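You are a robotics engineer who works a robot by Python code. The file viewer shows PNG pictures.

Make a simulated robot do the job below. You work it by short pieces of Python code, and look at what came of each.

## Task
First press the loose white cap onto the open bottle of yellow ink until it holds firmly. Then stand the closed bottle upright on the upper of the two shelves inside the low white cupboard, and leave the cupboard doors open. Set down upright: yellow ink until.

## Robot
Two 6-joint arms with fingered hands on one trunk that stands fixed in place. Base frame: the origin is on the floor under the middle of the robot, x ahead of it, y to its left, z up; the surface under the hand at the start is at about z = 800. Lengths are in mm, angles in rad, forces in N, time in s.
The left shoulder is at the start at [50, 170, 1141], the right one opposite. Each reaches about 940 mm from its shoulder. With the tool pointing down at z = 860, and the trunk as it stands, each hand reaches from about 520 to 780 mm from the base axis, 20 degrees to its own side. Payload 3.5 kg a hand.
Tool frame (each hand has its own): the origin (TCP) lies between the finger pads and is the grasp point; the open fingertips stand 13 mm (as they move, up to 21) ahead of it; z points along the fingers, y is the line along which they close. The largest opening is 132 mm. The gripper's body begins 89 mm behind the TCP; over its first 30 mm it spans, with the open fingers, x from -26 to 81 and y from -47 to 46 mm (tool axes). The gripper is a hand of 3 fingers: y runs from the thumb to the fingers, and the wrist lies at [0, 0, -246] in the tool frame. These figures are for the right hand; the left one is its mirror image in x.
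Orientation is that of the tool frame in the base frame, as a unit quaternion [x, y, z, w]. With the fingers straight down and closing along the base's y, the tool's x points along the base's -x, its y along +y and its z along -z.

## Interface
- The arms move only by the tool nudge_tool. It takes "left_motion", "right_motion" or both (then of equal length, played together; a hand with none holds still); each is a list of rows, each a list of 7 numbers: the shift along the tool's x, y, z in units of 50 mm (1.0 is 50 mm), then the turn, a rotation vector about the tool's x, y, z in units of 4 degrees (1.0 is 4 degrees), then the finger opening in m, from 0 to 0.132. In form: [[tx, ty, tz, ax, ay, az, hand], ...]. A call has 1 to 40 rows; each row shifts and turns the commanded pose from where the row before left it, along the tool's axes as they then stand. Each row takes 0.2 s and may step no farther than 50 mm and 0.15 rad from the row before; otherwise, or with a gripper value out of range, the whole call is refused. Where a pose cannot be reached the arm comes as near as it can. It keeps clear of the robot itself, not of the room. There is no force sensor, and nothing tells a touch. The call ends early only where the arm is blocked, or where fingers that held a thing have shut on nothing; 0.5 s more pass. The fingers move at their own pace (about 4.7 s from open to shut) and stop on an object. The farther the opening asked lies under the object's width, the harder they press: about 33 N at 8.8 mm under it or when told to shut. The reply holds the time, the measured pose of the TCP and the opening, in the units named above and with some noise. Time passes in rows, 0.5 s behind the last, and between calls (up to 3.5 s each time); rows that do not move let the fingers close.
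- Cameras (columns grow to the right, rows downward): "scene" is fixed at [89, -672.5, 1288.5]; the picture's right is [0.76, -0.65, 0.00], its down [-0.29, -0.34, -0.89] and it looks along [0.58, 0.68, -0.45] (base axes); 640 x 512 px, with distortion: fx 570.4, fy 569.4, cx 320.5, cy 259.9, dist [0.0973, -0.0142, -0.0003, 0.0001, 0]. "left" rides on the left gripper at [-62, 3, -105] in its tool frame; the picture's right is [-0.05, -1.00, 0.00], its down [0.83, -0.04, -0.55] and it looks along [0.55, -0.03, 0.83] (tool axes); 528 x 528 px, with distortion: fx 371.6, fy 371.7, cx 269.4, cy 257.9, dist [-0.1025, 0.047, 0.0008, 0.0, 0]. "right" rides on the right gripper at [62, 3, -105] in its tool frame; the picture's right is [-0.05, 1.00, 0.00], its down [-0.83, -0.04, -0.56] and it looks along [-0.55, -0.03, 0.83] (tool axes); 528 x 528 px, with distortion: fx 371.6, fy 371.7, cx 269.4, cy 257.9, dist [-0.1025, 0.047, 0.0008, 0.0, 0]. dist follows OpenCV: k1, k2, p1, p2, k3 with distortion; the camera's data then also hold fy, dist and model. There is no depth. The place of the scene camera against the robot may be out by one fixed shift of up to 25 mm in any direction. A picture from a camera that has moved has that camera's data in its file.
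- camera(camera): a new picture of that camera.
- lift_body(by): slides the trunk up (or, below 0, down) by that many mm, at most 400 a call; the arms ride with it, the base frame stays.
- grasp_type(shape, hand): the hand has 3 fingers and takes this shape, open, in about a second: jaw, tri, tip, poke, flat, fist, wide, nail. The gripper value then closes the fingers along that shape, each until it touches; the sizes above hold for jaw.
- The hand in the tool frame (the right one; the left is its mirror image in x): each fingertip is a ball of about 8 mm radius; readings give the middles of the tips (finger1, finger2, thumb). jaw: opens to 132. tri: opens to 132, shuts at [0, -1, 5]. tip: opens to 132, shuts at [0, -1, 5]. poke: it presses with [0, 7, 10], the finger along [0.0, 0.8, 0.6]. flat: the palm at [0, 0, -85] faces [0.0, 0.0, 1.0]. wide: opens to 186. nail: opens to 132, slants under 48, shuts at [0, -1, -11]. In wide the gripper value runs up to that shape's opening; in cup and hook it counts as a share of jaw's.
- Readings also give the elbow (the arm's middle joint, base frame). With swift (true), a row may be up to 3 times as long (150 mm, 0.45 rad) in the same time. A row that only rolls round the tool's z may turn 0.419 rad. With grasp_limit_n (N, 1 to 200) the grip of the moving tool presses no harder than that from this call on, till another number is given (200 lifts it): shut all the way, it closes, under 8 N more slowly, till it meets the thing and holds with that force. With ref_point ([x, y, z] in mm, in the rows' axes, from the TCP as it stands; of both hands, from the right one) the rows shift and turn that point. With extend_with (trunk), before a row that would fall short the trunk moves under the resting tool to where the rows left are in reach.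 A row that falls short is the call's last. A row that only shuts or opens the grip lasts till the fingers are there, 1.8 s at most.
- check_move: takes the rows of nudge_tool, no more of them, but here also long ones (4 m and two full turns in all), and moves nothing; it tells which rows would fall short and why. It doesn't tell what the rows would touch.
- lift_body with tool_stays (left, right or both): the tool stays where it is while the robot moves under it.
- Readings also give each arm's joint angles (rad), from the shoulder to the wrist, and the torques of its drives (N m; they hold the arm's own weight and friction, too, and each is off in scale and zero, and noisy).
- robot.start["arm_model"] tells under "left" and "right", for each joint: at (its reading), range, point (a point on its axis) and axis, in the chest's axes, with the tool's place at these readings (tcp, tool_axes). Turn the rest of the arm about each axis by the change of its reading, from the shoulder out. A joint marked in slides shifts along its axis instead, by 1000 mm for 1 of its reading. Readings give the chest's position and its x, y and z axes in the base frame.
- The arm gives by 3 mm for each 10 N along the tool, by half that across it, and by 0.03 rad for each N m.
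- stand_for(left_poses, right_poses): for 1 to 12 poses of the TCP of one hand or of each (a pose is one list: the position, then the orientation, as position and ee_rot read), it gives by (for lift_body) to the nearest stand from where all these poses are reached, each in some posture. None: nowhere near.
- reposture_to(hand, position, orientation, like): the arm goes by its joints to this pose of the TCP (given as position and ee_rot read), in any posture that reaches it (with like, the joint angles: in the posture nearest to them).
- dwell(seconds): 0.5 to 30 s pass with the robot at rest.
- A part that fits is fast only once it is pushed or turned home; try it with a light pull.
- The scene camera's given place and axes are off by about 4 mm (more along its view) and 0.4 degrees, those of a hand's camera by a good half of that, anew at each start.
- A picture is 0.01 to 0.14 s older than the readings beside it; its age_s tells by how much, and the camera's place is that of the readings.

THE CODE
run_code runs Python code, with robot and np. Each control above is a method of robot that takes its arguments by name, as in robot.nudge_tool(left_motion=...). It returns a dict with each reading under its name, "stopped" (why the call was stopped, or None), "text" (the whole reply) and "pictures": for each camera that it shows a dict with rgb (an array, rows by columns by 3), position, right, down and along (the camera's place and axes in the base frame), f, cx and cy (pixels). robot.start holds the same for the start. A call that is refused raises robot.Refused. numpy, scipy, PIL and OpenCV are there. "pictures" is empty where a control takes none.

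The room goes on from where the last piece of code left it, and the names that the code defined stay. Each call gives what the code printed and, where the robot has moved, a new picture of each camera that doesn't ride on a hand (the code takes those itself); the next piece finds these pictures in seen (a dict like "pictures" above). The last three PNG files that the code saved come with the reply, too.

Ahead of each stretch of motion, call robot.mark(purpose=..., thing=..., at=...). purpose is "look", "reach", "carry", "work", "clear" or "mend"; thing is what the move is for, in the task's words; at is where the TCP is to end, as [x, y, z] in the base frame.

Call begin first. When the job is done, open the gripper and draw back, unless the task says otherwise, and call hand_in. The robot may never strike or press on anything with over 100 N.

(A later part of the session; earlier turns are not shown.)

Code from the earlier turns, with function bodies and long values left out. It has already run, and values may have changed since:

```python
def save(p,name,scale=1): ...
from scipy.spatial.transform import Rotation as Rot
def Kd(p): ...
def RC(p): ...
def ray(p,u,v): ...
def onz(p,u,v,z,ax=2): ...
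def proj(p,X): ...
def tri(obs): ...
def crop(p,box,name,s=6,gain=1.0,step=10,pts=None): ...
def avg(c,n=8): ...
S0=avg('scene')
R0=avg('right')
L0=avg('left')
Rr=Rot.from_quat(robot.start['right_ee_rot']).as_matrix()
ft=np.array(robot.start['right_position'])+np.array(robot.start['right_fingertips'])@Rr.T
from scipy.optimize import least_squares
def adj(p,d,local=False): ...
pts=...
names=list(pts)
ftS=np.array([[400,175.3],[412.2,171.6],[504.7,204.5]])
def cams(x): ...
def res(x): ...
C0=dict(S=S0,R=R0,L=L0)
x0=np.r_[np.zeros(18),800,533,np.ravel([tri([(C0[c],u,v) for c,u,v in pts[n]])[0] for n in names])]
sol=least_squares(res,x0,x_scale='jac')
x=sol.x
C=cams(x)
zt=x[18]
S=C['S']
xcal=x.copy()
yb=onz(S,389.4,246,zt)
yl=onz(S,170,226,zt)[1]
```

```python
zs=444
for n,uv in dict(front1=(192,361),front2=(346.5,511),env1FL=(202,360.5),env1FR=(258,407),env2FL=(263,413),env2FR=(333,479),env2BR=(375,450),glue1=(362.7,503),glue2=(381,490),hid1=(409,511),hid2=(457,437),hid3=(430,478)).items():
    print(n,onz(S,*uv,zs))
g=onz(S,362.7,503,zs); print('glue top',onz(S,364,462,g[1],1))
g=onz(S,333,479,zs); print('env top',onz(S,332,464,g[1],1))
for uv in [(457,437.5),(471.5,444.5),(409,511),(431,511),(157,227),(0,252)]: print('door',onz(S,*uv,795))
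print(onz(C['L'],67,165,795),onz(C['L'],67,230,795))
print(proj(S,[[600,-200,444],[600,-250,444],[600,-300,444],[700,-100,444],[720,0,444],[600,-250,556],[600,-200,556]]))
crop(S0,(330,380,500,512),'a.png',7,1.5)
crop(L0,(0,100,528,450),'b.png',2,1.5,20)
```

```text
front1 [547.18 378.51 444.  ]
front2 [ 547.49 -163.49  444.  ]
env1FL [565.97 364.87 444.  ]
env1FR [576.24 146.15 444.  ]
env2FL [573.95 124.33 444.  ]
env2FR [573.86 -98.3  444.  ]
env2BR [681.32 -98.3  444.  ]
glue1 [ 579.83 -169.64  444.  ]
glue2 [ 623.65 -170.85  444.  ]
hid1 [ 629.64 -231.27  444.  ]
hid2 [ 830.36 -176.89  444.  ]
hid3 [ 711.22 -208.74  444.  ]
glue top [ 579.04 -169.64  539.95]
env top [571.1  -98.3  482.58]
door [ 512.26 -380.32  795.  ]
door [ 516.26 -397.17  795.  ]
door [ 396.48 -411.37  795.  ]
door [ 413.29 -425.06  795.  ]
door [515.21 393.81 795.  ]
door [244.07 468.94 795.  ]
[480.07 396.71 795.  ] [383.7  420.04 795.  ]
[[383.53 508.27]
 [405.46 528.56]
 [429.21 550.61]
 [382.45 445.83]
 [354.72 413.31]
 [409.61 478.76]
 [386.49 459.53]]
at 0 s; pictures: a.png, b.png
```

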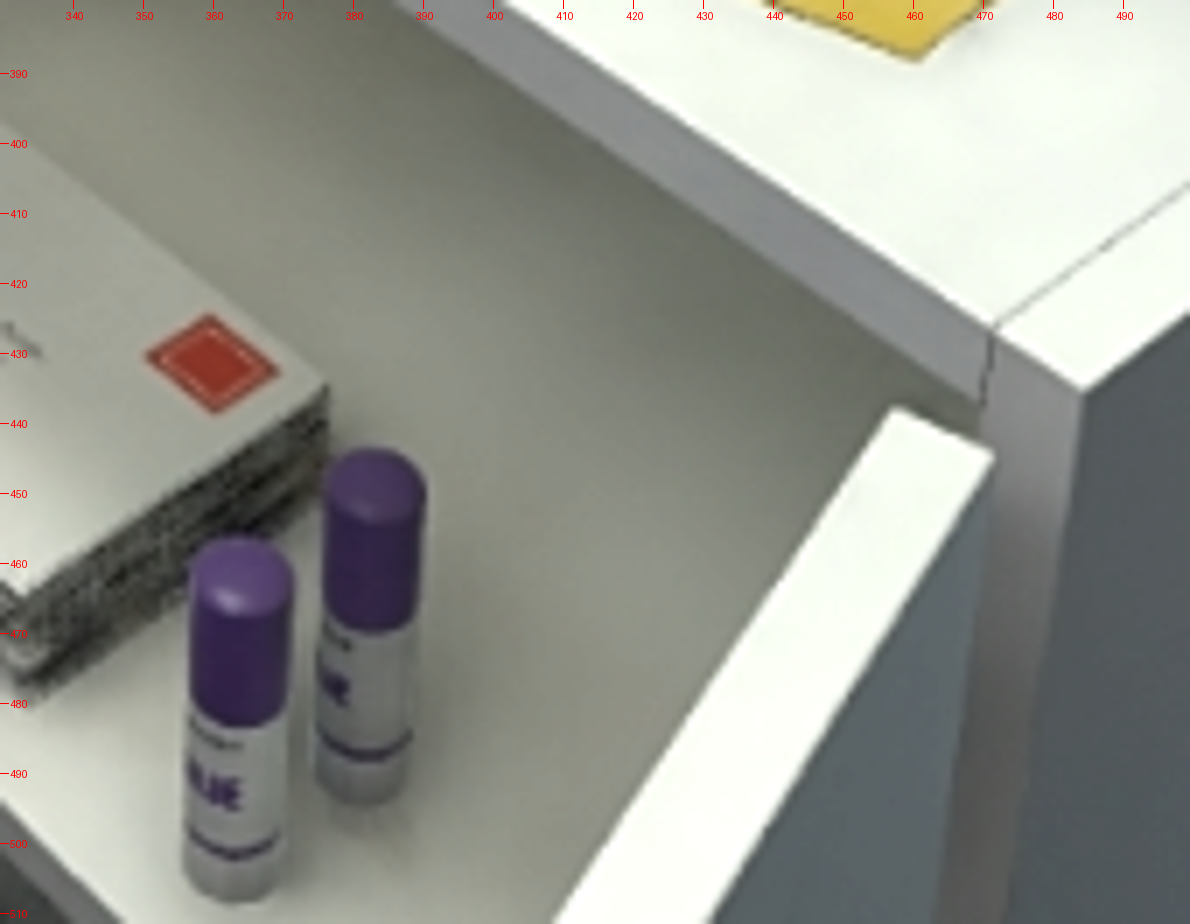

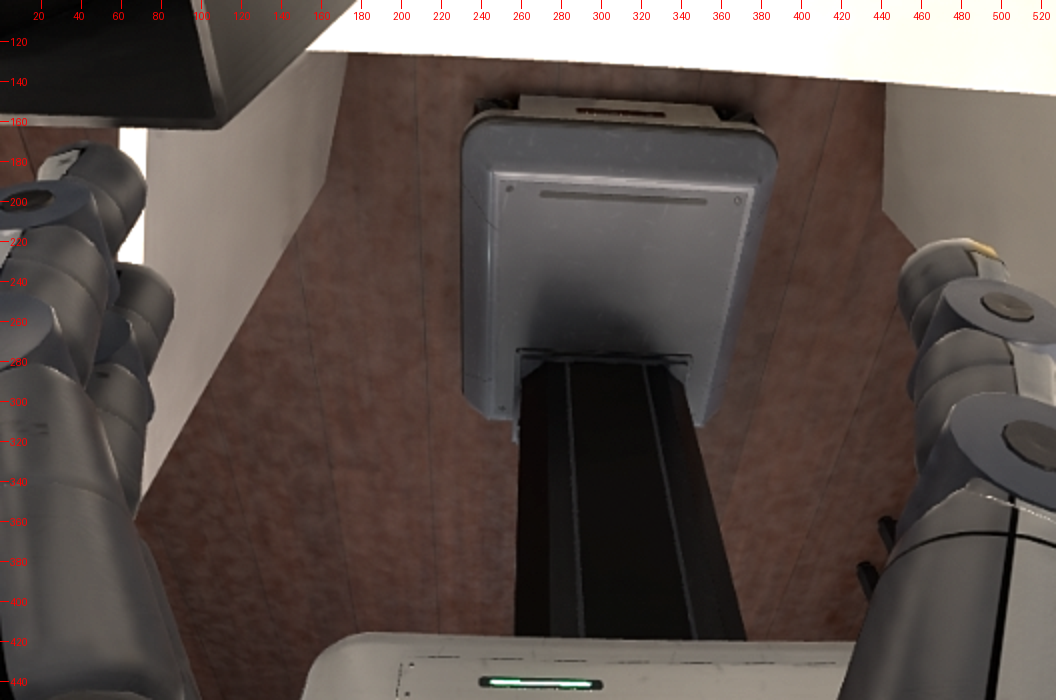

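```python
AM=robot.start['arm_model']['right']; CH=np.array(robot.start['chest position'])
def fk(q,am=AM,ch=None,full=False):
    ch=CH if ch is None else ch
    R=np.eye(3);t=np.zeros(3);J=[]
    for i in range(7):
        a=np.array(am['axis'][i]);p=np.array(am['point'][i]);d=q[i]-am['at'][i]
        J.append((R@p+t+ch,R@a))
        if np.linalg.norm(a)<.5: continue
        a=a/np.linalg.norm(a)
        if am['slides'][i]: t=t+R@a*d*1000
        else:
            Ri=Rot.from_rotvec(a*d).as_matrix(); t=t+R@(p-Ri@p); R=R@Ri
    out=R@np.array(am['tcp'])+t+ch, R@np.array(am['tool_axes']).T
    return (out+(J,)) if full else out
def ik(p,R,q0,ch=None):
    def f(q):
        pp,RR=fk(q,ch=ch); return np.r_[pp-p,300*Rot.from_matrix(RR@R.T).as_rotvec(),0.01*(q-q0)]
    return least_squares(f,np.array(q0,float)).x
def ori(phi,psi):
    R0_=np.diag([-1.,1,-1])
    return Rot.from_euler('z',psi,degrees=True).as_matrix()@Rot.from_euler('y',-(90-phi),degrees=True).as_matrix()@R0_
def show(way,ch=None):
    q=np.array(robot.start['right_joint angles'])
    for w in way:
        q=ik(np.array(w[:3],float),ori(*w[3:]),q,ch); W=fk(q,ch=ch,full=True)[2][5][0]
        bad=[i for i in range(7) if i!=2 and not AM['range'][i][0]<=q[i]<=AM['range'][i][1]]
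        print(w,np.round(q,3).tolist(),W.round(),bad)
for phi in (45,50):
  show([(651,-121,900,phi,5),(651,-121,819,phi,5),(814,16,935,phi,14),(814,16,895,phi,14),(680,-90,930,phi,-10),(570,-160,930,phi,-45),(495,-190,920,phi,-72),(470,-200,800,phi,-68),(480,-220,680,phi,-50),(520,-250,590,phi,-35),(605,-280,560,phi,-25),(605,-280,542,phi,-25)])
  print()
show([(814,16,895,45,14),(680,-90,930,45,20),(570,-130,930,45,45),(495,-170,920,45,68),(470,-170,800,45,62),(480,-200,680,45,40),(520,-240,590,45,20),(605,-260,560,45,10),(605,-260,542,45,10)])
```

```text
(651, -121, 900, 45, 5) [-0.079, 1.412, -0.0, 0.015, 0.01, -0.628, -1.585] [ 477. -136. 1074.] []
(651, -121, 819, 45, 5) [-0.079, 1.235, -0.0, 0.035, 0.014, -0.451, -1.589] [ 477. -136.  993.] []
(814, 16, 935, 45, 14) [-0.237, 1.516, -0.0, 0.194, 0.008, -0.731, -1.582] [ 645.  -26. 1109.] []
(814, 16, 895, 45, 14) [-0.237, 1.451, -0.0, 0.197, 0.009, -0.667, -1.582] [ 645.  -26. 1069.] []
(680, -90, 930, 45, -10) [-0.236, 1.489, -0.0, 0.054, -0.408, -0.791, -0.977] [ 508.  -60. 1104.] []
(570, -160, 930, 45, -45) [-0.324, 1.479, 0.0, 0.001, -0.752, -1.183, -0.273] [ 447.  -37. 1104.] []
(495, -190, 920, 45, -72) [-0.356, 1.455, 0.0, 0.001, -0.785, -1.52, 0.111] [ 441.  -24. 1094.] []
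(470, -200, 800, 45, -68) [-0.355, 1.152, -0.0, -0.005, -0.836, -1.26, 0.285] [405. -39. 974.] [3]
(480, -220, 680, 45, -50) [-0.257, 0.851, -0.0, 0.018, -1.089, -0.805, 0.336] [368. -87. 854.] []
(520, -250, 590, 45, -35) [-0.061, 0.714, -0.0, 0.081, -1.466, -0.459, 0.396] [ 377. -150.  764.] []
(605, -280, 560, 45, -25) [0.091, 0.774, -0.0, 0.151, -1.491, -0.243, 0.167] [ 447. -206.  734.] []
(605, -280, 542, 45, -25) [0.091, 0.752, -0.0, 0.164, -1.578, -0.242, 0.257] [ 447. -206.  716.] []

(651, -121, 900, 50, 5) [-0.079, 1.45, -0.0, 0.029, 0.008, -0.753, -1.582] [ 493. -135. 1089.] []
(651, -121, 819, 50, 5) [-0.079, 1.276, -0.0, 0.045, 0.01, -0.579, -1.585] [ 493. -135. 1008.] []
(814, 16, 935, 50, 14) [-0.237, 1.54, -0.0, 0.209, 0.006, -0.843, -1.58] [ 660.  -22. 1124.] []
(814, 16, 895, 50, 14) [-0.237, 1.477, -0.0, 0.211, 0.007, -0.78, -1.581] [ 660.  -22. 1084.] []
(680, -90, 930, 50, -10) [-0.223, 1.521, -0.0, 0.067, -0.325, -0.89, -1.05] [ 524.  -63. 1119.] []
(570, -160, 930, 50, -45) [-0.29, 1.514, -0.0, 0.007, -0.647, -1.216, -0.357] [ 458.  -48. 1119.] []
(495, -190, 920, 50, -72) [-0.319, 1.489, -0.0, -0.001, -0.699, -1.512, 0.055] [ 446.  -39. 1109.] [3]
(470, -200, 800, 50, -68) [-0.313, 1.185, -0.0, -0.01, -0.746, -1.235, 0.203] [411. -53. 989.] [3]
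(480, -220, 680, 50, -50) [-0.214, 0.887, -0.0, 0.014, -0.951, -0.774, 0.185] [378. -99. 869.] []
(520, -250, 590, 50, -35) [-0.032, 0.752, -0.0, 0.079, -1.201, -0.426, 0.119] [ 390. -159.  779.] []
(605, -280, 560, 50, -25) [0.104, 0.81, -0.0, 0.152, -0.992, -0.253, -0.335] [ 461. -213.  749.] []
(605, -280, 542, 50, -25) [0.104, 0.788, -0.0, 0.164, -1.068, -0.242, -0.257] [ 461. -213.  731.] []

(814, 16, 895, 45, 14) [-0.237, 1.451, 0.0, 0.197, 0.009, -0.667, -1.582] [ 645.  -26. 1069.] []
(680, -90, 930, 45, 20) [-0.044, 1.488, -0.0, 0.049, 0.316, -0.753, -2.024] [ 516. -150. 1104.] []
(570, -130, 930, 45, 45) [0.206, 1.476, -0.0, -0.012, 0.725, -1.102, -2.776] [ 447. -253. 1104.] [3]
(495, -170, 920, 45, 68) [0.401, 1.454, -0.0, -0.004, 0.787, -1.501, -3.236] [ 430. -332. 1094.] [3, 6]
(470, -170, 800, 45, 62) [0.426, 1.145, -0.0, -0.012, 0.845, -1.233, -3.411] [ 388. -324.  974.] [3, 6]
(480, -200, 680, 45, 40) [0.445, 0.851, -0.0, 0.018, 1.085, -0.815, -3.485] [ 347. -312.  854.] [6]
(520, -240, 590, 45, 20) [0.399, 0.721, -0.0, 0.084, 1.409, -0.509, -3.538] [ 356. -300.  764.] [6]
(605, -260, 560, 45, 10) [0.303, 0.777, -0.0, 0.153, 1.42, -0.335, -3.334] [ 433. -290.  734.] [6]
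(605, -260, 542, 45, 10) [0.303, 0.756, -0.0, 0.166, 1.482, -0.332, -3.399] [ 433. -290.  716.] [6]
at 0 s; pictures: none, as the robot has not moved
```

```python
cmd={'p':np.array(robot.start['right_position'],float),'R':Rot.from_quat(robot.start['right_ee_rot']).as_matrix(),'w':0.132}
LOG=[]
def rows_for(poses):
    p,R=cmd['p'].copy(),cmd['R'].copy();rows=[]
    for pn,Rn,w in poses:
        rows.append([float(v) for v in np.r_[R.T@(pn-p)/50,np.degrees(Rot.from_matrix(R.T@Rn).as_rotvec())/4,w]]);p,R=pn,Rn
    return rows
def line(p,R=None,w=None,n=5,ease=True):
    p=np.array(p,float);R=cmd['R'] if R is None else R;w=cmd['w'] if w is None else w
    rv=Rot.from_matrix(cmd['R'].T@R).as_rotvec();out=[]
    for i in range(1,n+1):
        s=i/n
        if ease: s=(1-np.cos(np.pi*s))/2
        out.append((cmd['p']+s*(p-cmd['p']),cmd['R']@Rot.from_rotvec(s*rv).as_matrix(),w))
    return out
def rep(r):
    Rm=Rot.from_quat(r['right_ee_rot']).as_matrix()
    print('stopped',r['stopped'],'t',r['clock'],'pos',r['right_position'],'err',(np.array(r['right_position'])-cmd['p']).round(1),'rot err deg',np.degrees(Rot.from_matrix(Rm@cmd['R'].T).as_rotvec()).round(2),'w',r['right_width'])
    print(' tips',r['right_fingertips'],'\n q',r['right_joint angles'],'\n tau',r['right_joint torques'],'chest',r['chest position'],'left',r['left_position'])
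def go(poses,**kw):
    r=robot.nudge_tool(right_motion=rows_for(poses),**kw)
    cmd['p'],cmd['R'],cmd['w']=poses[-1][0].copy(),poses[-1][1].copy(),poses[-1][2]
    LOG.append((dict(cmd),r));rep(r);return r
poses=line([646,-121.5,885],ori(48,5),0.056,12)
c=robot.check_move(right_motion=rows_for(poses));print(c['text'])
```

```text
every row is in reach
right fingertips at the last pose, as now bent (base frame): [[633.0, -48.0, 875.0], [650.0, -46.0, 891.0], [654.0, -195.0, 884.0]]
at 0 s; pictures: scene
```

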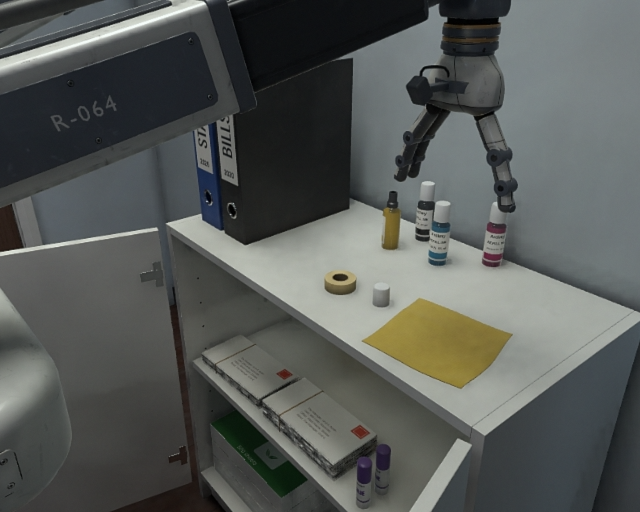

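```python
robot.mark(purpose='reach',thing='loose white cap',at=[647,-121,824])
poses=line([646,-121.5,872],ori(48,5),0.056,12)
r=go(poses)
R1=avg('right');S1=avg('scene')
save(R1,'a.png',2)
```

```text
stopped None t 3.5 pos [645.7, -120.5, 874.7] err [-0.3  1.   2.7] rot err deg [-0.09  0.23  0.01] w 55.6
 tips [[12.0, 36.2, 5.1], [-12.2, 36.2, 4.6], [-0.1, -37.2, 3.9]] 
 q [-0.08, 1.382, 0.0, 0.019, 0.009, -0.653, -1.585] 
 tau [1.98, 10.95, 0.48, -3.41, -0.08, 0.61, -0.04] chest [0.3, -0.1, 1141.5] left [585.6, 145.6, 1138.4]
at 4 s; pictures: scene, a.png
```

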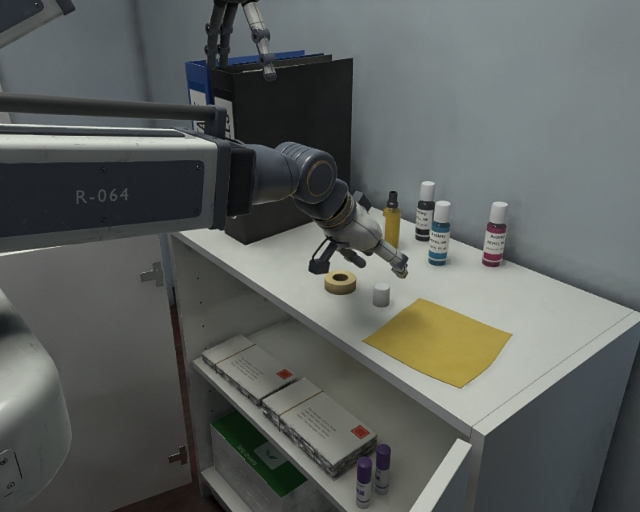

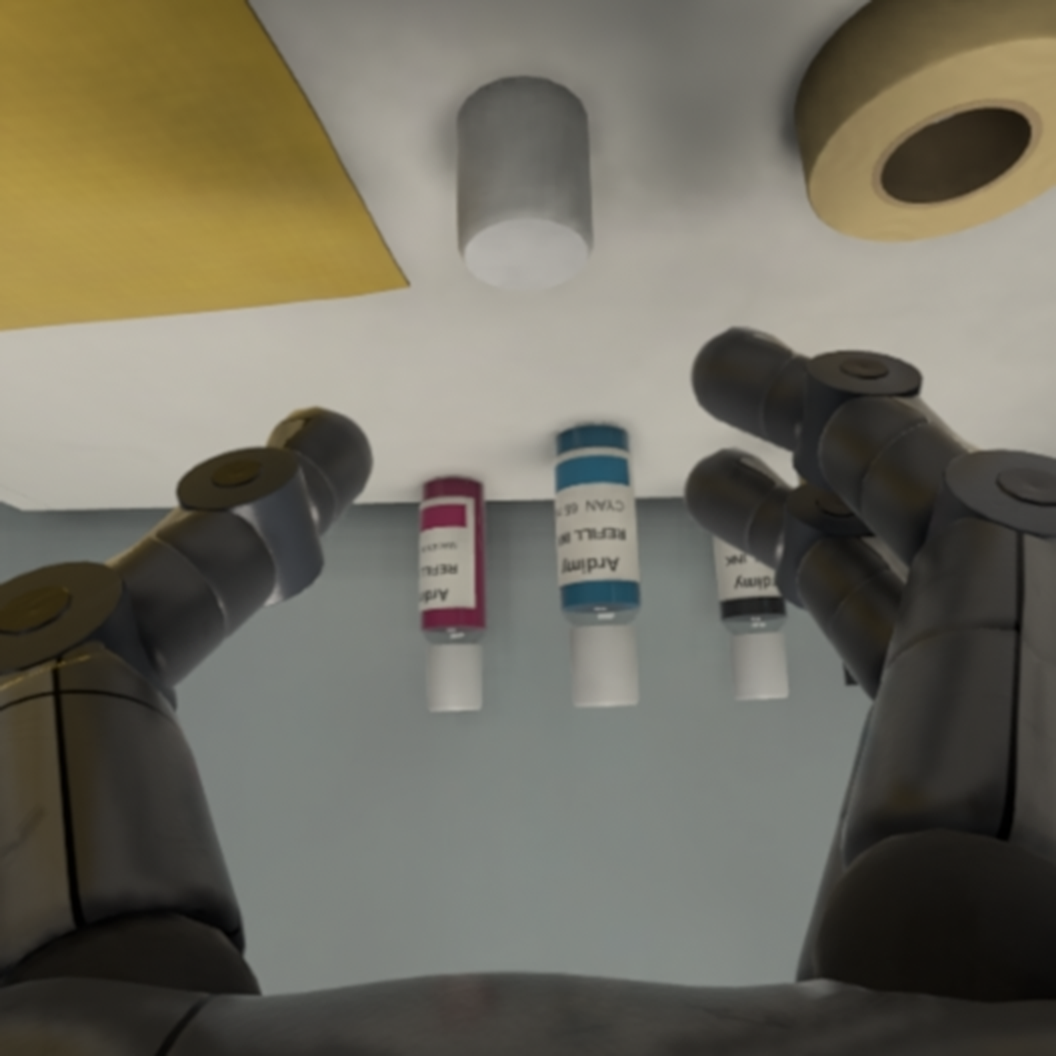

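```python
rr=robot.camera(camera='right');print(rr.keys());print({k:v for k,v in R1.items() if k not in('rgb','f32')})
print([robot.camera(camera='right')['pictures']['right']['position'] for i in range(3)])
crop(R1,(190,25,320,160),'a.png',8,1.5)
crop(R1,(195,200,445,370),'b.png',5,1.5)
crop(S1,(290,170,450,320),'c.png',7,1.3)
```

```text
dict_keys(['stopped', 'text', 'taken', 'pictures'])
{'position': array([ 529.3, -127.2,  910.5]), 'right': array([-0.05,  1.  ,  0.03]), 'down': array([ 0.25, -0.02,  0.97]), 'along': array([ 0.97,  0.06, -0.25]), 'f': 371.6, 'cx': 269.4, 'cy': 257.9, 'fy': 371.7, 'dist': array([-0.1 ,  0.05,  0.  ,  0.  ,  0.  ]), 'model': 'radial', 'age_s': 0.028}
[array([ 529.3, -127.2,  910.5]), array([ 529.3, -127.2,  910.5]), array([ 529.3, -127.2,  910.5])]
at 4 s; pictures: a.png, b.png, c.png
```

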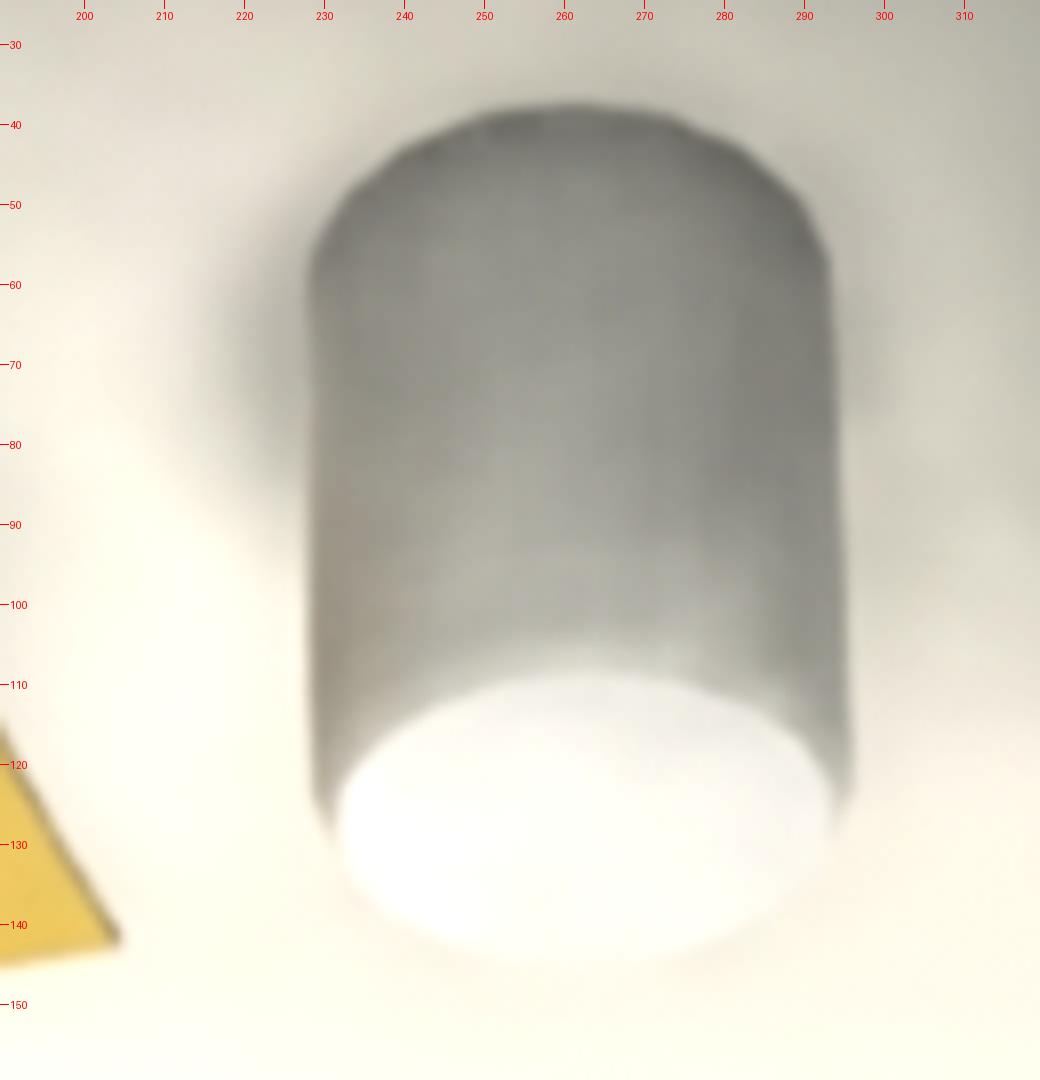

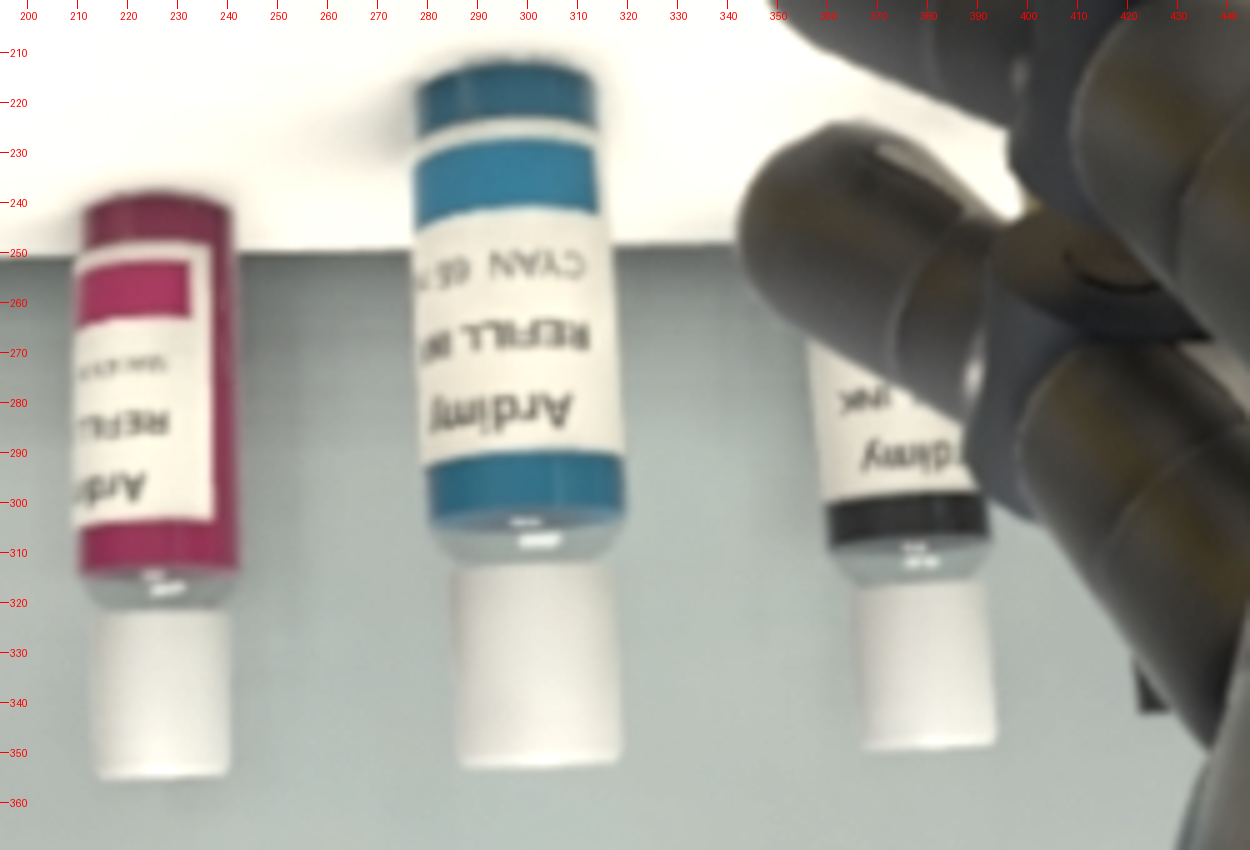

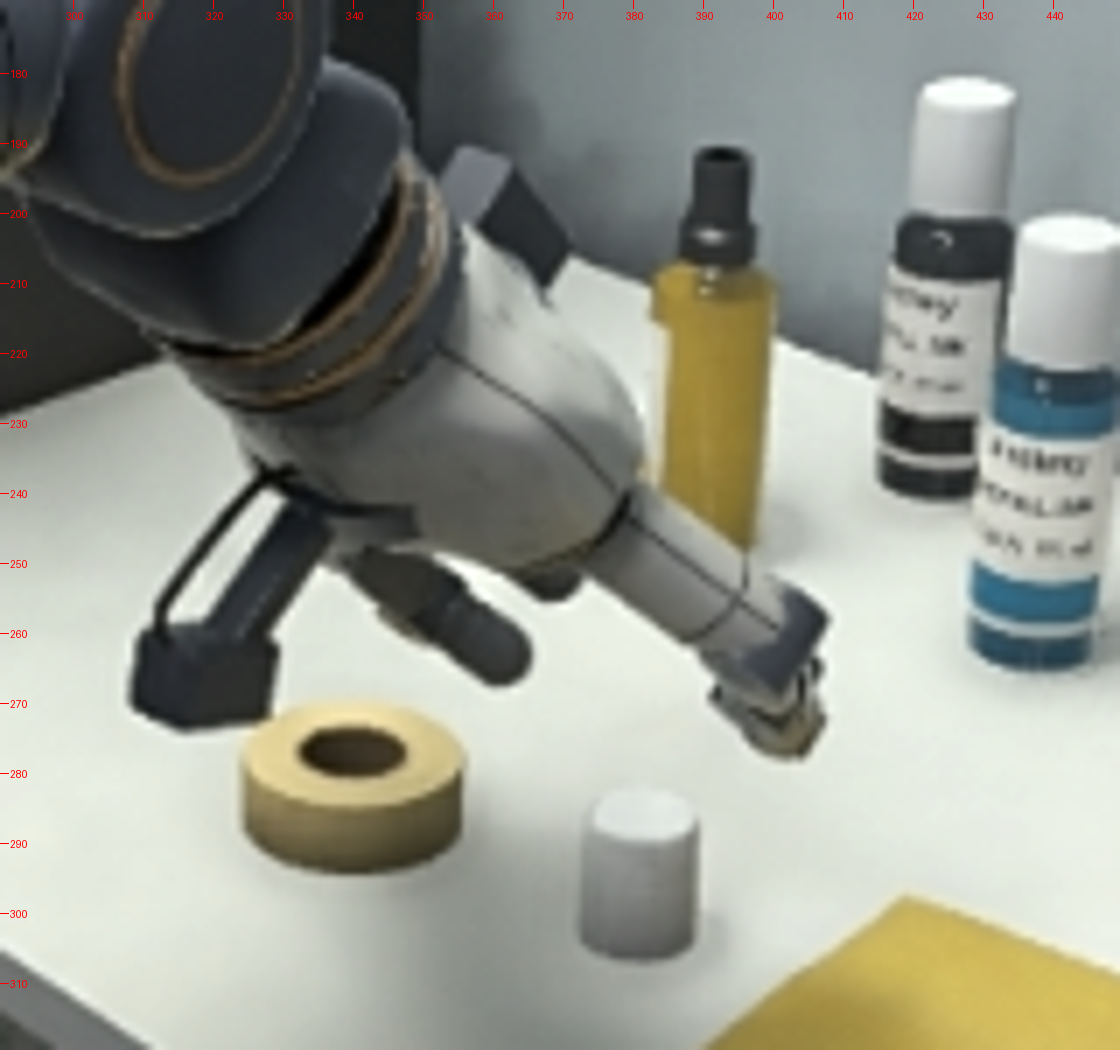

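```python
from scipy.ndimage import map_coordinates, gaussian_filter
np.set_printoptions(precision=3,suppress=True)
def pose_of(r): return np.array(r['right_position'],float),Rot.from_quat(r['right_ee_rot']).as_matrix()
for P_,r_ in[(R0,robot.start),(R1,LOG[0][1])]:
    p_,R_=pose_of(r_);print(R_.T@(P_['position']-p_),'\n',R_.T@RC(P_))
def edge(p,uv,nrm,half=5,sig=0.8,sign=0):
    if 'g' not in p: p['g']=np.stack([gaussian_filter(p['f32'][...,c],sig) for c in range(3)],-1)
    t=np.arange(-half,half+.01,.1);Q=np.array(uv)+t[:,None]*np.array(nrm)
    v=np.stack([map_coordinates(p['g'][...,c],[Q[:,1],Q[:,0]],order=3,prefilter=False,mode='nearest') for c in range(3)],-1)
    d=np.gradient(v,t,axis=0)
    g=np.linalg.norm(d,axis=1) if sign==0 else sign*d.sum(1)/1.73
    i=g.argmax();return Q[i],g[i],(0<i<len(t)-1)
def arc(p,c,r,a0,a1,n=12,half=7):
    o=[]
    for a in np.radians(np.linspace(a0,a1,n)):
        d=np.array([np.cos(a),np.sin(a)]);q,g,ok=edge(p,np.array(c)+r*d,d,half,sign=1)
        if ok:o.append(q)
    return np.array(o)
E1=[arc(R1,(370,188),24,130,285),arc(R1,(365,247),23,130,285),arc(R1,(162,228),24,-105,35)]
E0=[arc(R0,(481,185),26,160,260),arc(R0,(466,244),24,160,250),arc(R0,(62,235),25,-85,15)]
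crop(R1,(120,150,420,290),'a.png',4,1.3,pts=np.vstack(E1))
crop(R0,(0,140,528,290),'b.png',2,1.3,pts=np.vstack(E0))
for P_,E,r_ in[(R0,E0,robot.start),(R1,E1,LOG[0][1])]:
    p_,R_=pose_of(r_)
    for e,t in zip(E,r_['right_fingertips']):
        D=np.array([R_.T@ray(P_,*q)[1] for q in e]);a=np.linalg.lstsq(D,np.ones(len(D)),rcond=None)[0];ca=1/np.linalg.norm(a);o=R_.T@(P_['position']-p_)
        dist=np.linalg.norm(t-o);print(t,o+a*ca*dist,'radius',dist*np.sqrt(1-ca**2))
```

```text
[  61.7      4.094 -103.108] 
 [[-0.053 -0.831 -0.554]
 [ 0.999 -0.045 -0.029]
 [-0.001 -0.554  0.832]]
[  63.073    3.44  -104.333] 
 [[-0.051 -0.831 -0.554]
 [ 0.999 -0.043 -0.027]
 [-0.001 -0.554  0.832]]
[11.0, 73.4, 5.2] [13.149 70.455  7.993] radius 7.484528554865438
[-12.3, 73.1, 5.1] [-9.378 70.768  8.468] radius 7.547516442005478
[-0.1, -74.8, 4.1] [  2.305 -73.297   6.528] radius 8.777573463640039
[12.0, 36.2, 5.1] [14.5   33.508  6.994] radius 7.648820984933646
[-12.2, 36.2, 4.6] [-8.13  33.898  7.953] radius 7.623515908931746
[-0.1, -37.2, 3.9] [  3.26  -37.158   5.808] radius 8.85750086394831
at 4 s; pictures: a.png, b.png
```

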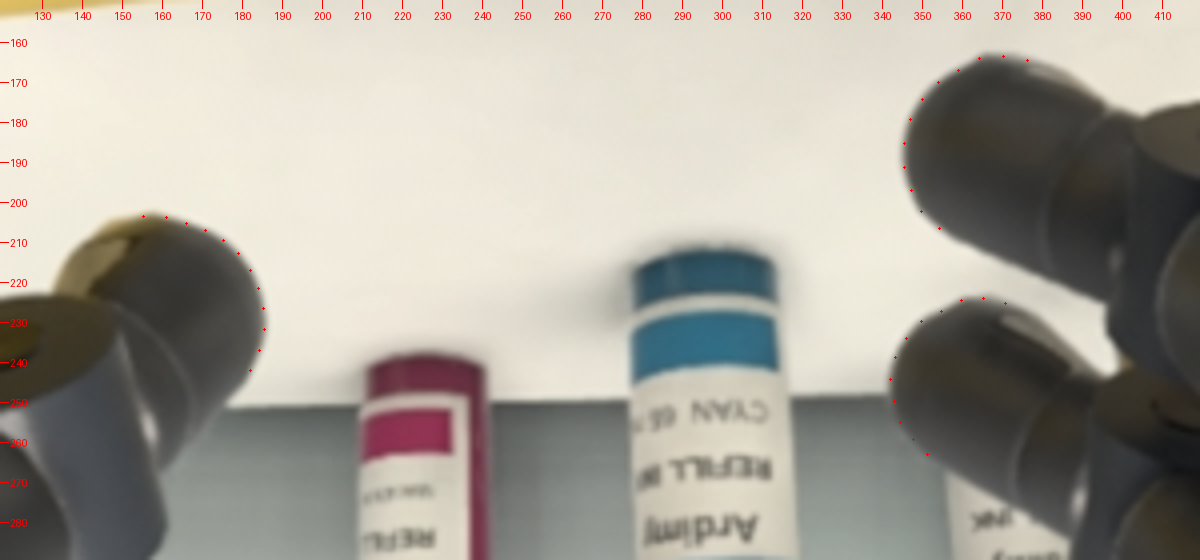

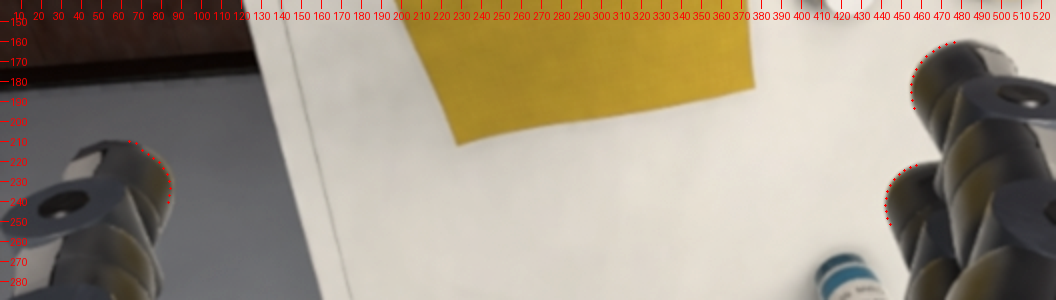

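```python
p_,R_=pose_of(robot.start); MP=R_.T@(R0['position']-p_); MR=R_.T@RC(R0)
MR=Rot.from_matrix([MR,pose_of(LOG[0][1])[1].T@RC(R1)]).mean().as_matrix()
def tcp_of(P_):
    R=RC(P_)@MR.T; return np.array(P_['position'])-R@MP,R
print(tcp_of(R1)[0])
pts['cap'].append(('R1',262.7,127.2));pts['c2'].append(('R1',204.8,142.6));pts['pink'].append(('R1',227,355.2))
pts['blue']=[('S',442.6,203),('R1',302.6,352.8)];pts['blk']=[('S',427.5,183),('R1',380.4,349)]
pts['tape'].append(('R1',479,78.5))
names=list(pts)
def cams(x):
    return dict(S=adj(S0,x[:6]),R=adj(R0,x[6:12],True),R1=adj(adj(R1,x[6:12],True),np.r_[x[22:25],0,0,0]),L=adj(L0,x[12:18],True))
tips0=np.array([[12,73.5,5],[-12,73.5,5],[0,-74.8,4]]);tips1=np.array([[12,36.2,5],[-12,36.2,5],[0,-37.2,4]])
def res(x):
    C=cams(x); zt=x[18]; xf=x[19]; X=x[25:].reshape(-1,3); r=[]
    for n,Xi in zip(names,X):
        for c,u,v in pts[n]: r+=list((proj(C[c],Xi)[0]-[u,v])/(1.5 if (n,c)==('tape','R1') else 0.5))
        if n in('BRin','FR','bind'): r.append((Xi[2]-zt)/0.2)
        if n[0]=='c' and n!='cap': r.append((Xi[2]-zt-1.5)/1.)
    r+=list((proj(C['S'],ft)-ftS).ravel()/1.0)
    p1,R1_=tcp_of(R1); r+=list((proj(C['S'],p1+R1_@tips1[0])[0]-[360.3,262.5])/0.7)
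    for P_,E,T in[(R0,E0,tips0),(R1,E1,tips1)]:
        p,R=tcp_of(P_);Pc=adj(P_,x[6:12],True)
        for k in range(3):
            for q in E[k][::2]:
                o,d=ray(Pc,*q);r.append((np.linalg.norm(np.cross(p+R@T[k]-o,d))-x[20+(k==2)])/0.4)
    for c,u,v in [('L',154,125),('L',527,147),('S',165.3,222.8),('S',484.2,435.5)]: r.append((onz(C[c],u,v,zt)[0]-xf)/1.5)
    r+=list(x[:3]/15)+list(x[3:6]/0.006)+list(x[6:9]/3)+list(x[9:12]/.004)+list(x[12:15]/3)+list(x[15:18]/.004)+list(x[22:25]/0.7)
    return np.array(r)
C0['R1']=R1
x0=np.r_[xcal[:20],8,9,0,0,0,np.ravel([tri([(C0[c],u,v) for c,u,v in pts[n]])[0] for n in names])]
sol=least_squares(res,x0,x_scale='jac');x=sol.x
print(sol.cost,x[:3],x[3:6]*57.3,x[6:9],x[9:12]*57.3,x[12:15],x[15:18]*57.3,x[18:25]);print(dict(zip(names,x[25:].reshape(-1,3))))
print(sol.fun.round(1))
xc2=x.copy();C=cams(x);S=C['S'];zt=x[18];DR=x[6:12].copy();DS=x[:6].copy()
cp=x[25:28]
for uv in [(261,37.3),(228,60),(293.3,58),(240,43.2),(282,43)]:
    q=onz(C['R1'],*uv,zt);print(q,np.linalg.norm(q[:2]-cp[:2]))
print('yellow',onz(S,389.4,246,zt))
```

```text
[ 643.914 -121.207  874.685]
24.16262308092982 [-14.356  10.93   -9.802] [-0.196  0.337  0.521] [ 0.767  3.434 -4.825] [-0.04  -0.013 -0.018] [ 0.888 -1.007 -1.169] [0.082 0.017 0.071] [799.073 533.787   8.137   9.102   0.445  -0.481  -0.475]
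{'cap': array([ 649.244, -120.737,  830.754]), 'tape': array([633.778, -40.192, 817.988]), 'c1': array([ 553.606, -177.926,  800.78 ]), 'c2': array([ 707.615, -150.157,  800.644]), 'c3': array([ 732.872, -304.396,  800.714]), 'c4': array([ 578.537, -332.357,  800.561]), 'pink': array([ 898.95 , -149.926,  914.416]), 'BRin': array([ 932.967, -381.684,  799.067]), 'FR': array([ 535.051, -399.182,  799.024]), 'bind': array([602.979, 201.413, 799.092]), 'blue': array([828.614, -85.437, 914.622]), 'blk': array([888.146,  -0.494, 914.25 ])}
[ 0.2  0.5 -0.8 -0.5  0.4  0.3 -0.1  0.4  1.   0.3  0.1  0.2 -1.1 -0.5
  0.   0.2  0.1  0.   0.2 -0.1 -0.   0.3  0.3 -0.2 -0.2  0.1 -0.7  0.4
 -0.3  0.5  0.1 -0.1  0.  -0.1  0.1 -0.   0.3 -0.9  0.3 -0.3 -0.2 -0.3
 -0.1 -0.  -0.2  0.1 -0.  -0.1 -0.7 -0.3 -0.1 -0.2  0.   0.5 -0.1 -0.1
  0.1 -0.1 -0.2 -0.1 -0.1  0.   0.   0.   0.   0.6 -0.1  0.8 -0.2  0.8
 -0.5 -0.6  0.3  0.4 -0.  -0.  -0.5 -1.  -1.4 -1.1 -0.8 -0.3  0.4  0.8
  0.8  0.5 -1.1 -0.8 -0.2  0.1 -0.5  1.   1.2  1.   0.1 -1.2 -1.6 -1.7
 -0.6  1.   1.3  0.9  1.4  0.4 -0.2  0.2  0.6  0.6  0.3 -0.4 -0.3  0.1
  0.5 -1.   0.7 -0.7 -0.6  1.   1.5  0.3  1.1 -1.6 -0.2 -0.1 -0.1  0.3
 -0.3 -0.4  0.4  0.1  0.3  0.6 -0.7 -0.7]
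[ 636.784 -121.017  799.073] 12.463380624517422
[ 648.463 -134.124  799.073] 13.409552018211935
[ 647.039 -107.543  799.073] 13.377284968712955
[ 639.732 -129.045  799.073] 12.629980901590462
[ 639.387 -112.795  799.073] 12.658352427427461
yellow [813.025  17.208 799.073]
at 4 s; pictures: none, as the robot has not moved
```

```python
robot.mark(purpose='reach',thing='loose white cap',at=[647,-121,822])
r=go(line([648.2,-120.9,820.5],w=0.042,n=6))
R2=avg('right')
def hc(P_): return adj(P_,DR,True)
print(tcp_of(R2)[0])
def ring(c,r,n=24,ax=np.array([0,0,1.])):
    a=np.linspace(0,2*np.pi,n,endpoint=False);u=np.cross([0,1,0],ax);u/=np.linalg.norm(u);v=np.cross(ax,u)
    return np.array(c)+r*(np.cos(a)[:,None]*u+np.sin(a)[:,None]*v)
crop(R2,(130,120,400,320),'a.png',4,1.3,pts=proj(hc(R2),np.vstack([ring([650,-120.8,799.2],13.2),ring([650,-120.8,830.7],12)])))
save(R2,'b.png',2)
```

```text
stopped None t 5.0 pos [647.1, -119.3, 821.3] err [-1.1  1.6  0.8] rot err deg [-0.08  0.12  0.  ] w 42.4
 tips [[11.8, 29.5, 5.0], [-11.7, 29.3, 4.5], [-0.1, -29.5, 4.1]] 
 q [-0.084, 1.271, 0.0, 0.035, 0.005, -0.541, -1.58] 
 tau [1.79, 10.58, 0.47, -6.75, -0.1, 0.78, 0.0] chest [0.3, -0.1, 1141.5] left [585.6, 145.6, 1138.4]
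[ 645.744 -119.653  821.958]
at 5 s; pictures: scene, a.png, b.png
```

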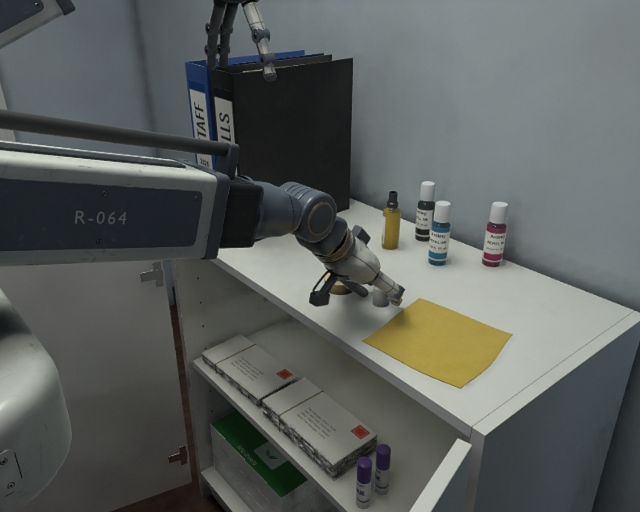

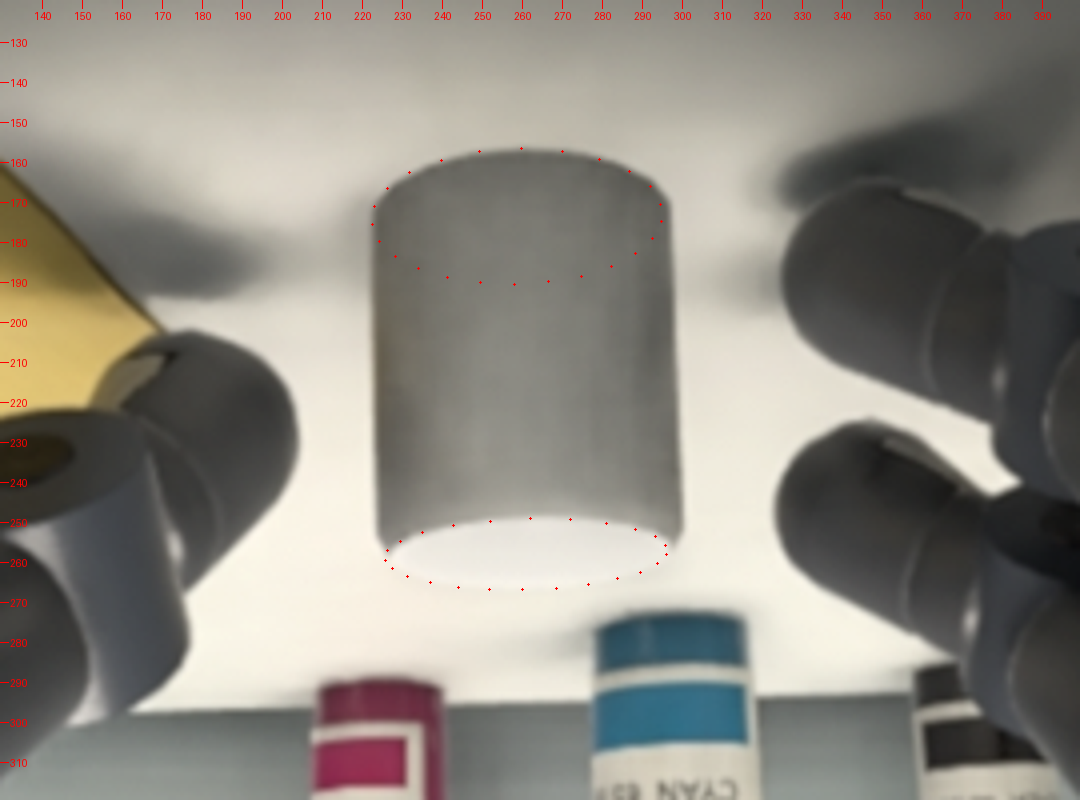

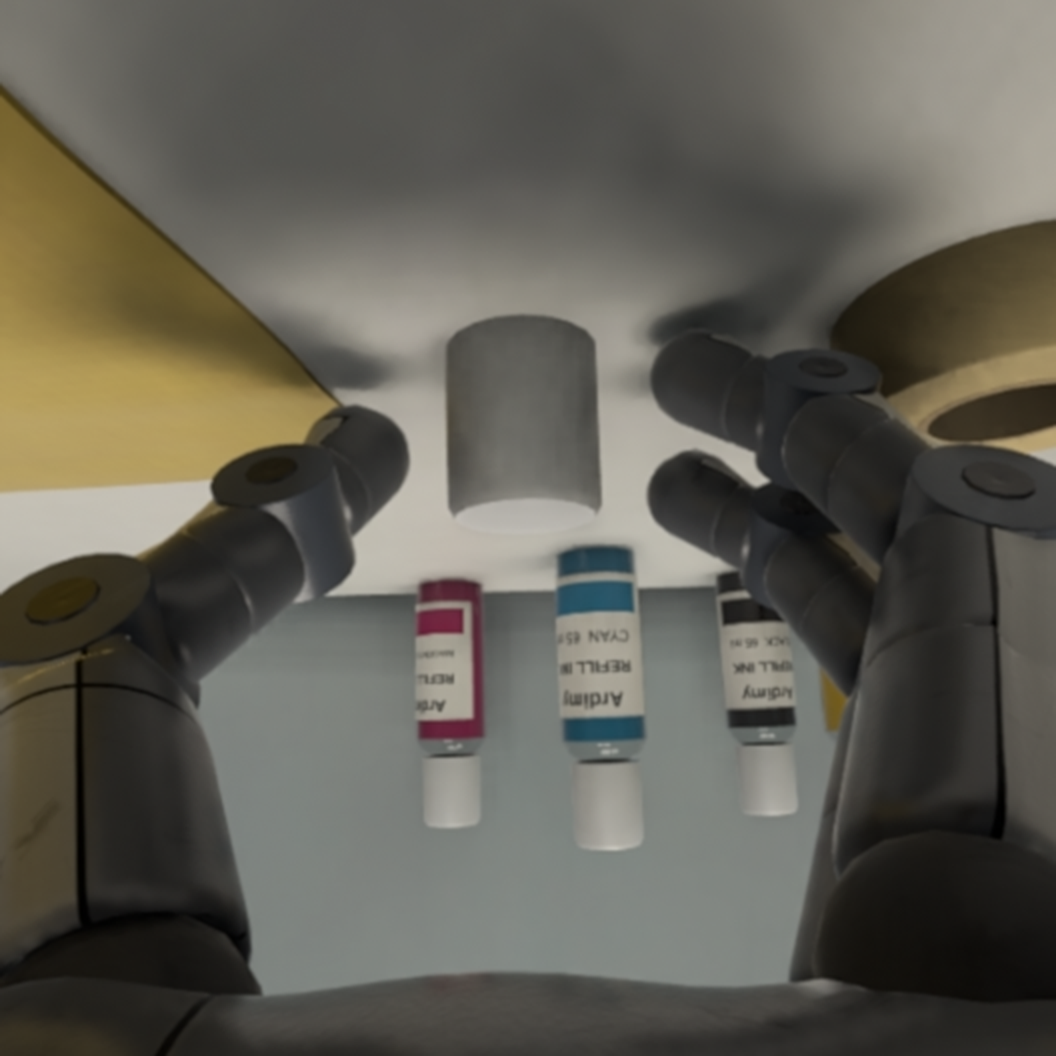

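```python
def frame(ax,c,P_):
    ax=np.array(ax,float);ax/=np.linalg.norm(ax);f=np.array(P_['position'])-c;f=f-ax*(f@ax);d=np.linalg.norm(f);f/=d
    return ax,f,np.cross(ax,f),d
def side_pts(P_,c,ax,r,hs,s):
    ax,f,l,d=frame(ax,c,P_);r=np.broadcast_to(r,len(hs))[:,None];ca=r/d
    X=c+np.array(hs)[:,None]*ax+r*(ca*f+s*np.sqrt(1-ca*ca)*l)
    uv=proj(P_,X);t=proj(P_,X+.1*ax)-uv;n=np.c_[-t[:,1],t[:,0]];n/=np.linalg.norm(n,axis=1)[:,None]
    n*=np.sign(np.sum(n*(proj(P_,X+.1*s*l)-uv),1))[:,None]
    return uv,n
def rim_pts(P_,c,ax,r,h,angs):
    ax,f,l,d=frame(ax,c,P_);a=np.radians(np.array(angs,float))[:,None]
    F=lambda a:proj(P_,c+h*ax+r*(np.cos(a)*f+np.sin(a)*l))
    uv=F(a);t=F(a+.01)-uv;n=np.c_[-t[:,1],t[:,0]];n/=np.linalg.norm(n,axis=1)[:,None];return uv,n
def fit(model,x0,prior=None,halves=(5,3,2),gmin=1.5):
    x=np.array(x0,float)
    for half in halves:
        obs=[]
        for P_,uv,n in model(x):
            e=[edge(P_,a,b,half) for a,b in zip(uv,n)]
            obs.append((np.array([k[0] for k in e]),np.array([k[2] and k[1]>gmin for k in e])))
        def f(x):
            r=np.concatenate([(np.sum((uv-o)*n,1)/0.3)[m] for (P_,uv,n),(o,m) in zip(model(x),obs)])
            return r if prior is None else np.r_[r,prior(x)]
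        s=least_squares(f,x,loss='soft_l1',x_scale='jac');x=s.x
    print('fit',x,'sd',np.sqrt(np.diag(np.linalg.pinv(s.jac.T@s.jac))),'rms px',(0.3*np.sqrt(np.mean(s.fun**2))).round(2),len(s.fun))
    return x,obs
H1,H2=hc(R1),hc(R2)
def capm(P_,c,ax,r,h,rt,hl=None,hr=None):
    hs=np.linspace(2,28,10)
    return [(P_,)+side_pts(P_,c,ax,r,hs if hl is None else hl,1),(P_,)+side_pts(P_,c,ax,r,hs if hr is None else hr,-1),(P_,)+rim_pts(P_,c,ax,r,0,np.linspace(-70,70,15)),(P_,)+rim_pts(P_,c,ax,rt,h,np.arange(0,360,15))]
def m(x):
    return capm(H1,x[:3]+[0,x[6],0],[0,0,1],*x[3:6])+capm(H2,x[:3],[0,0,1],*x[3:6])
xcap,obs=fit(m,[650,-120.5,799.2,13.2,31.5,12,0])
crop(R2,(200,140,330,290),'a.png',6,1.2,pts=np.vstack([o[k] for o,k in obs[4:]]))
p,R=tcp_of(R2);print('balls centre rel cap',p+R@[0,0,5]-xcap[:3])
for H in (H1,H2): fit(lambda x:capm(H,x[:3],[x[3],x[4],1],*xcap[3:6]),np.r_[xcap[:3],0,0])
```

```text
fit [ 650.165 -120.423  799.184   13.381   31.366   11.911    0.153] sd [0.102 0.031 0.078 0.029 0.056 0.033 0.042] rms px 0.32 118
balls centre rel cap [-1.1    1.051 19.045]
fit [ 649.952 -120.21   799.302    0.003   -0.003] sd [0.15  0.053 0.141 0.003 0.002] rms px 0.28 59
fit [ 650.311 -120.453  799.16    -0.003    0.003] sd [0.14  0.055 0.057 0.003 0.002] rms px 0.37 59
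at 5 s; pictures: a.png
```

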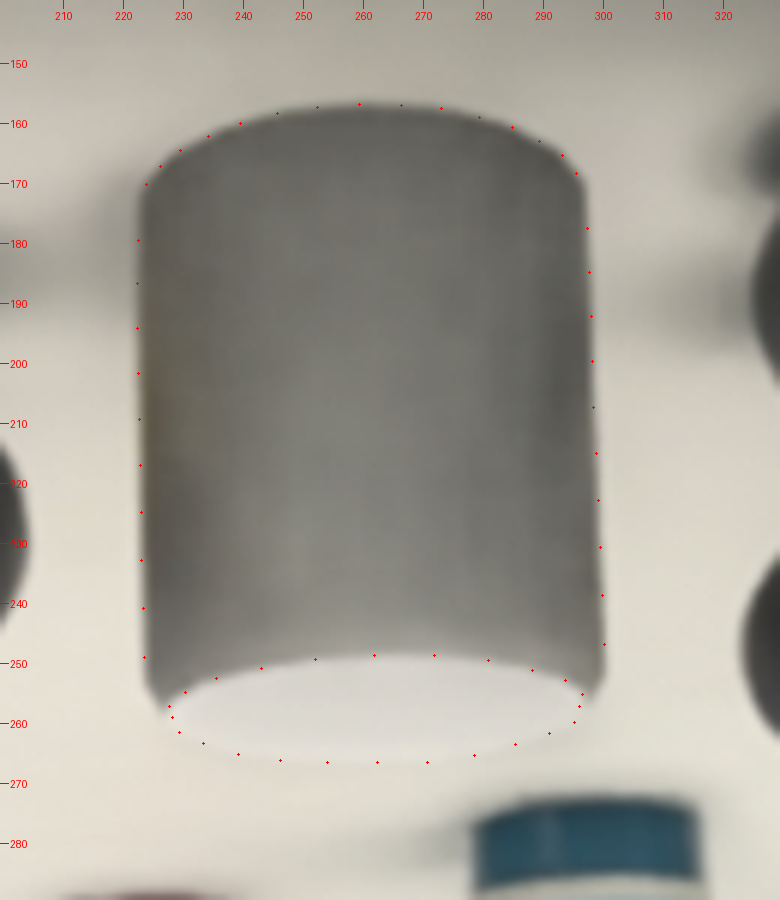

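```python
robot.mark(purpose='reach',thing='loose white cap',at=[648,-122,822])
pt=cmd['p']+[1.5,-1.9,0.0]
r=go([(pt,cmd['R'],0.038),(pt,cmd['R'],0.033),(pt,cmd['R'],0.0)])
R3=avg('right');H3=hc(R3)
print(tcp_of(R3)[0])
crop(R3,(130,120,400,320),'a.png',4,1.3,pts=proj(H3,np.vstack([ring(xcap[:3],13.38),ring(xcap[:3]+[0,0,31.37],11.9)])))
```

```text
stopped None t 7.1 pos [647.3, -120.5, 822.1] err [-2.4  2.3  1.6] rot err deg [-0.03  0.38  0.15] w 21.3
 tips [[12.4, 18.7, 4.6], [-11.9, 17.7, 4.8], [0.6, -16.3, 3.6]] 
 q [-0.08, 1.271, 0.0, 0.035, 0.01, -0.541, -1.587] 
 tau [1.8, 10.68, 0.53, -5.89, 0.04, 0.62, -0.05] chest [0.2, -0.1, 1141.5] left [585.5, 145.6, 1138.5]
[ 647.074 -120.351  822.854]
at 7 s; pictures: scene, a.png
```

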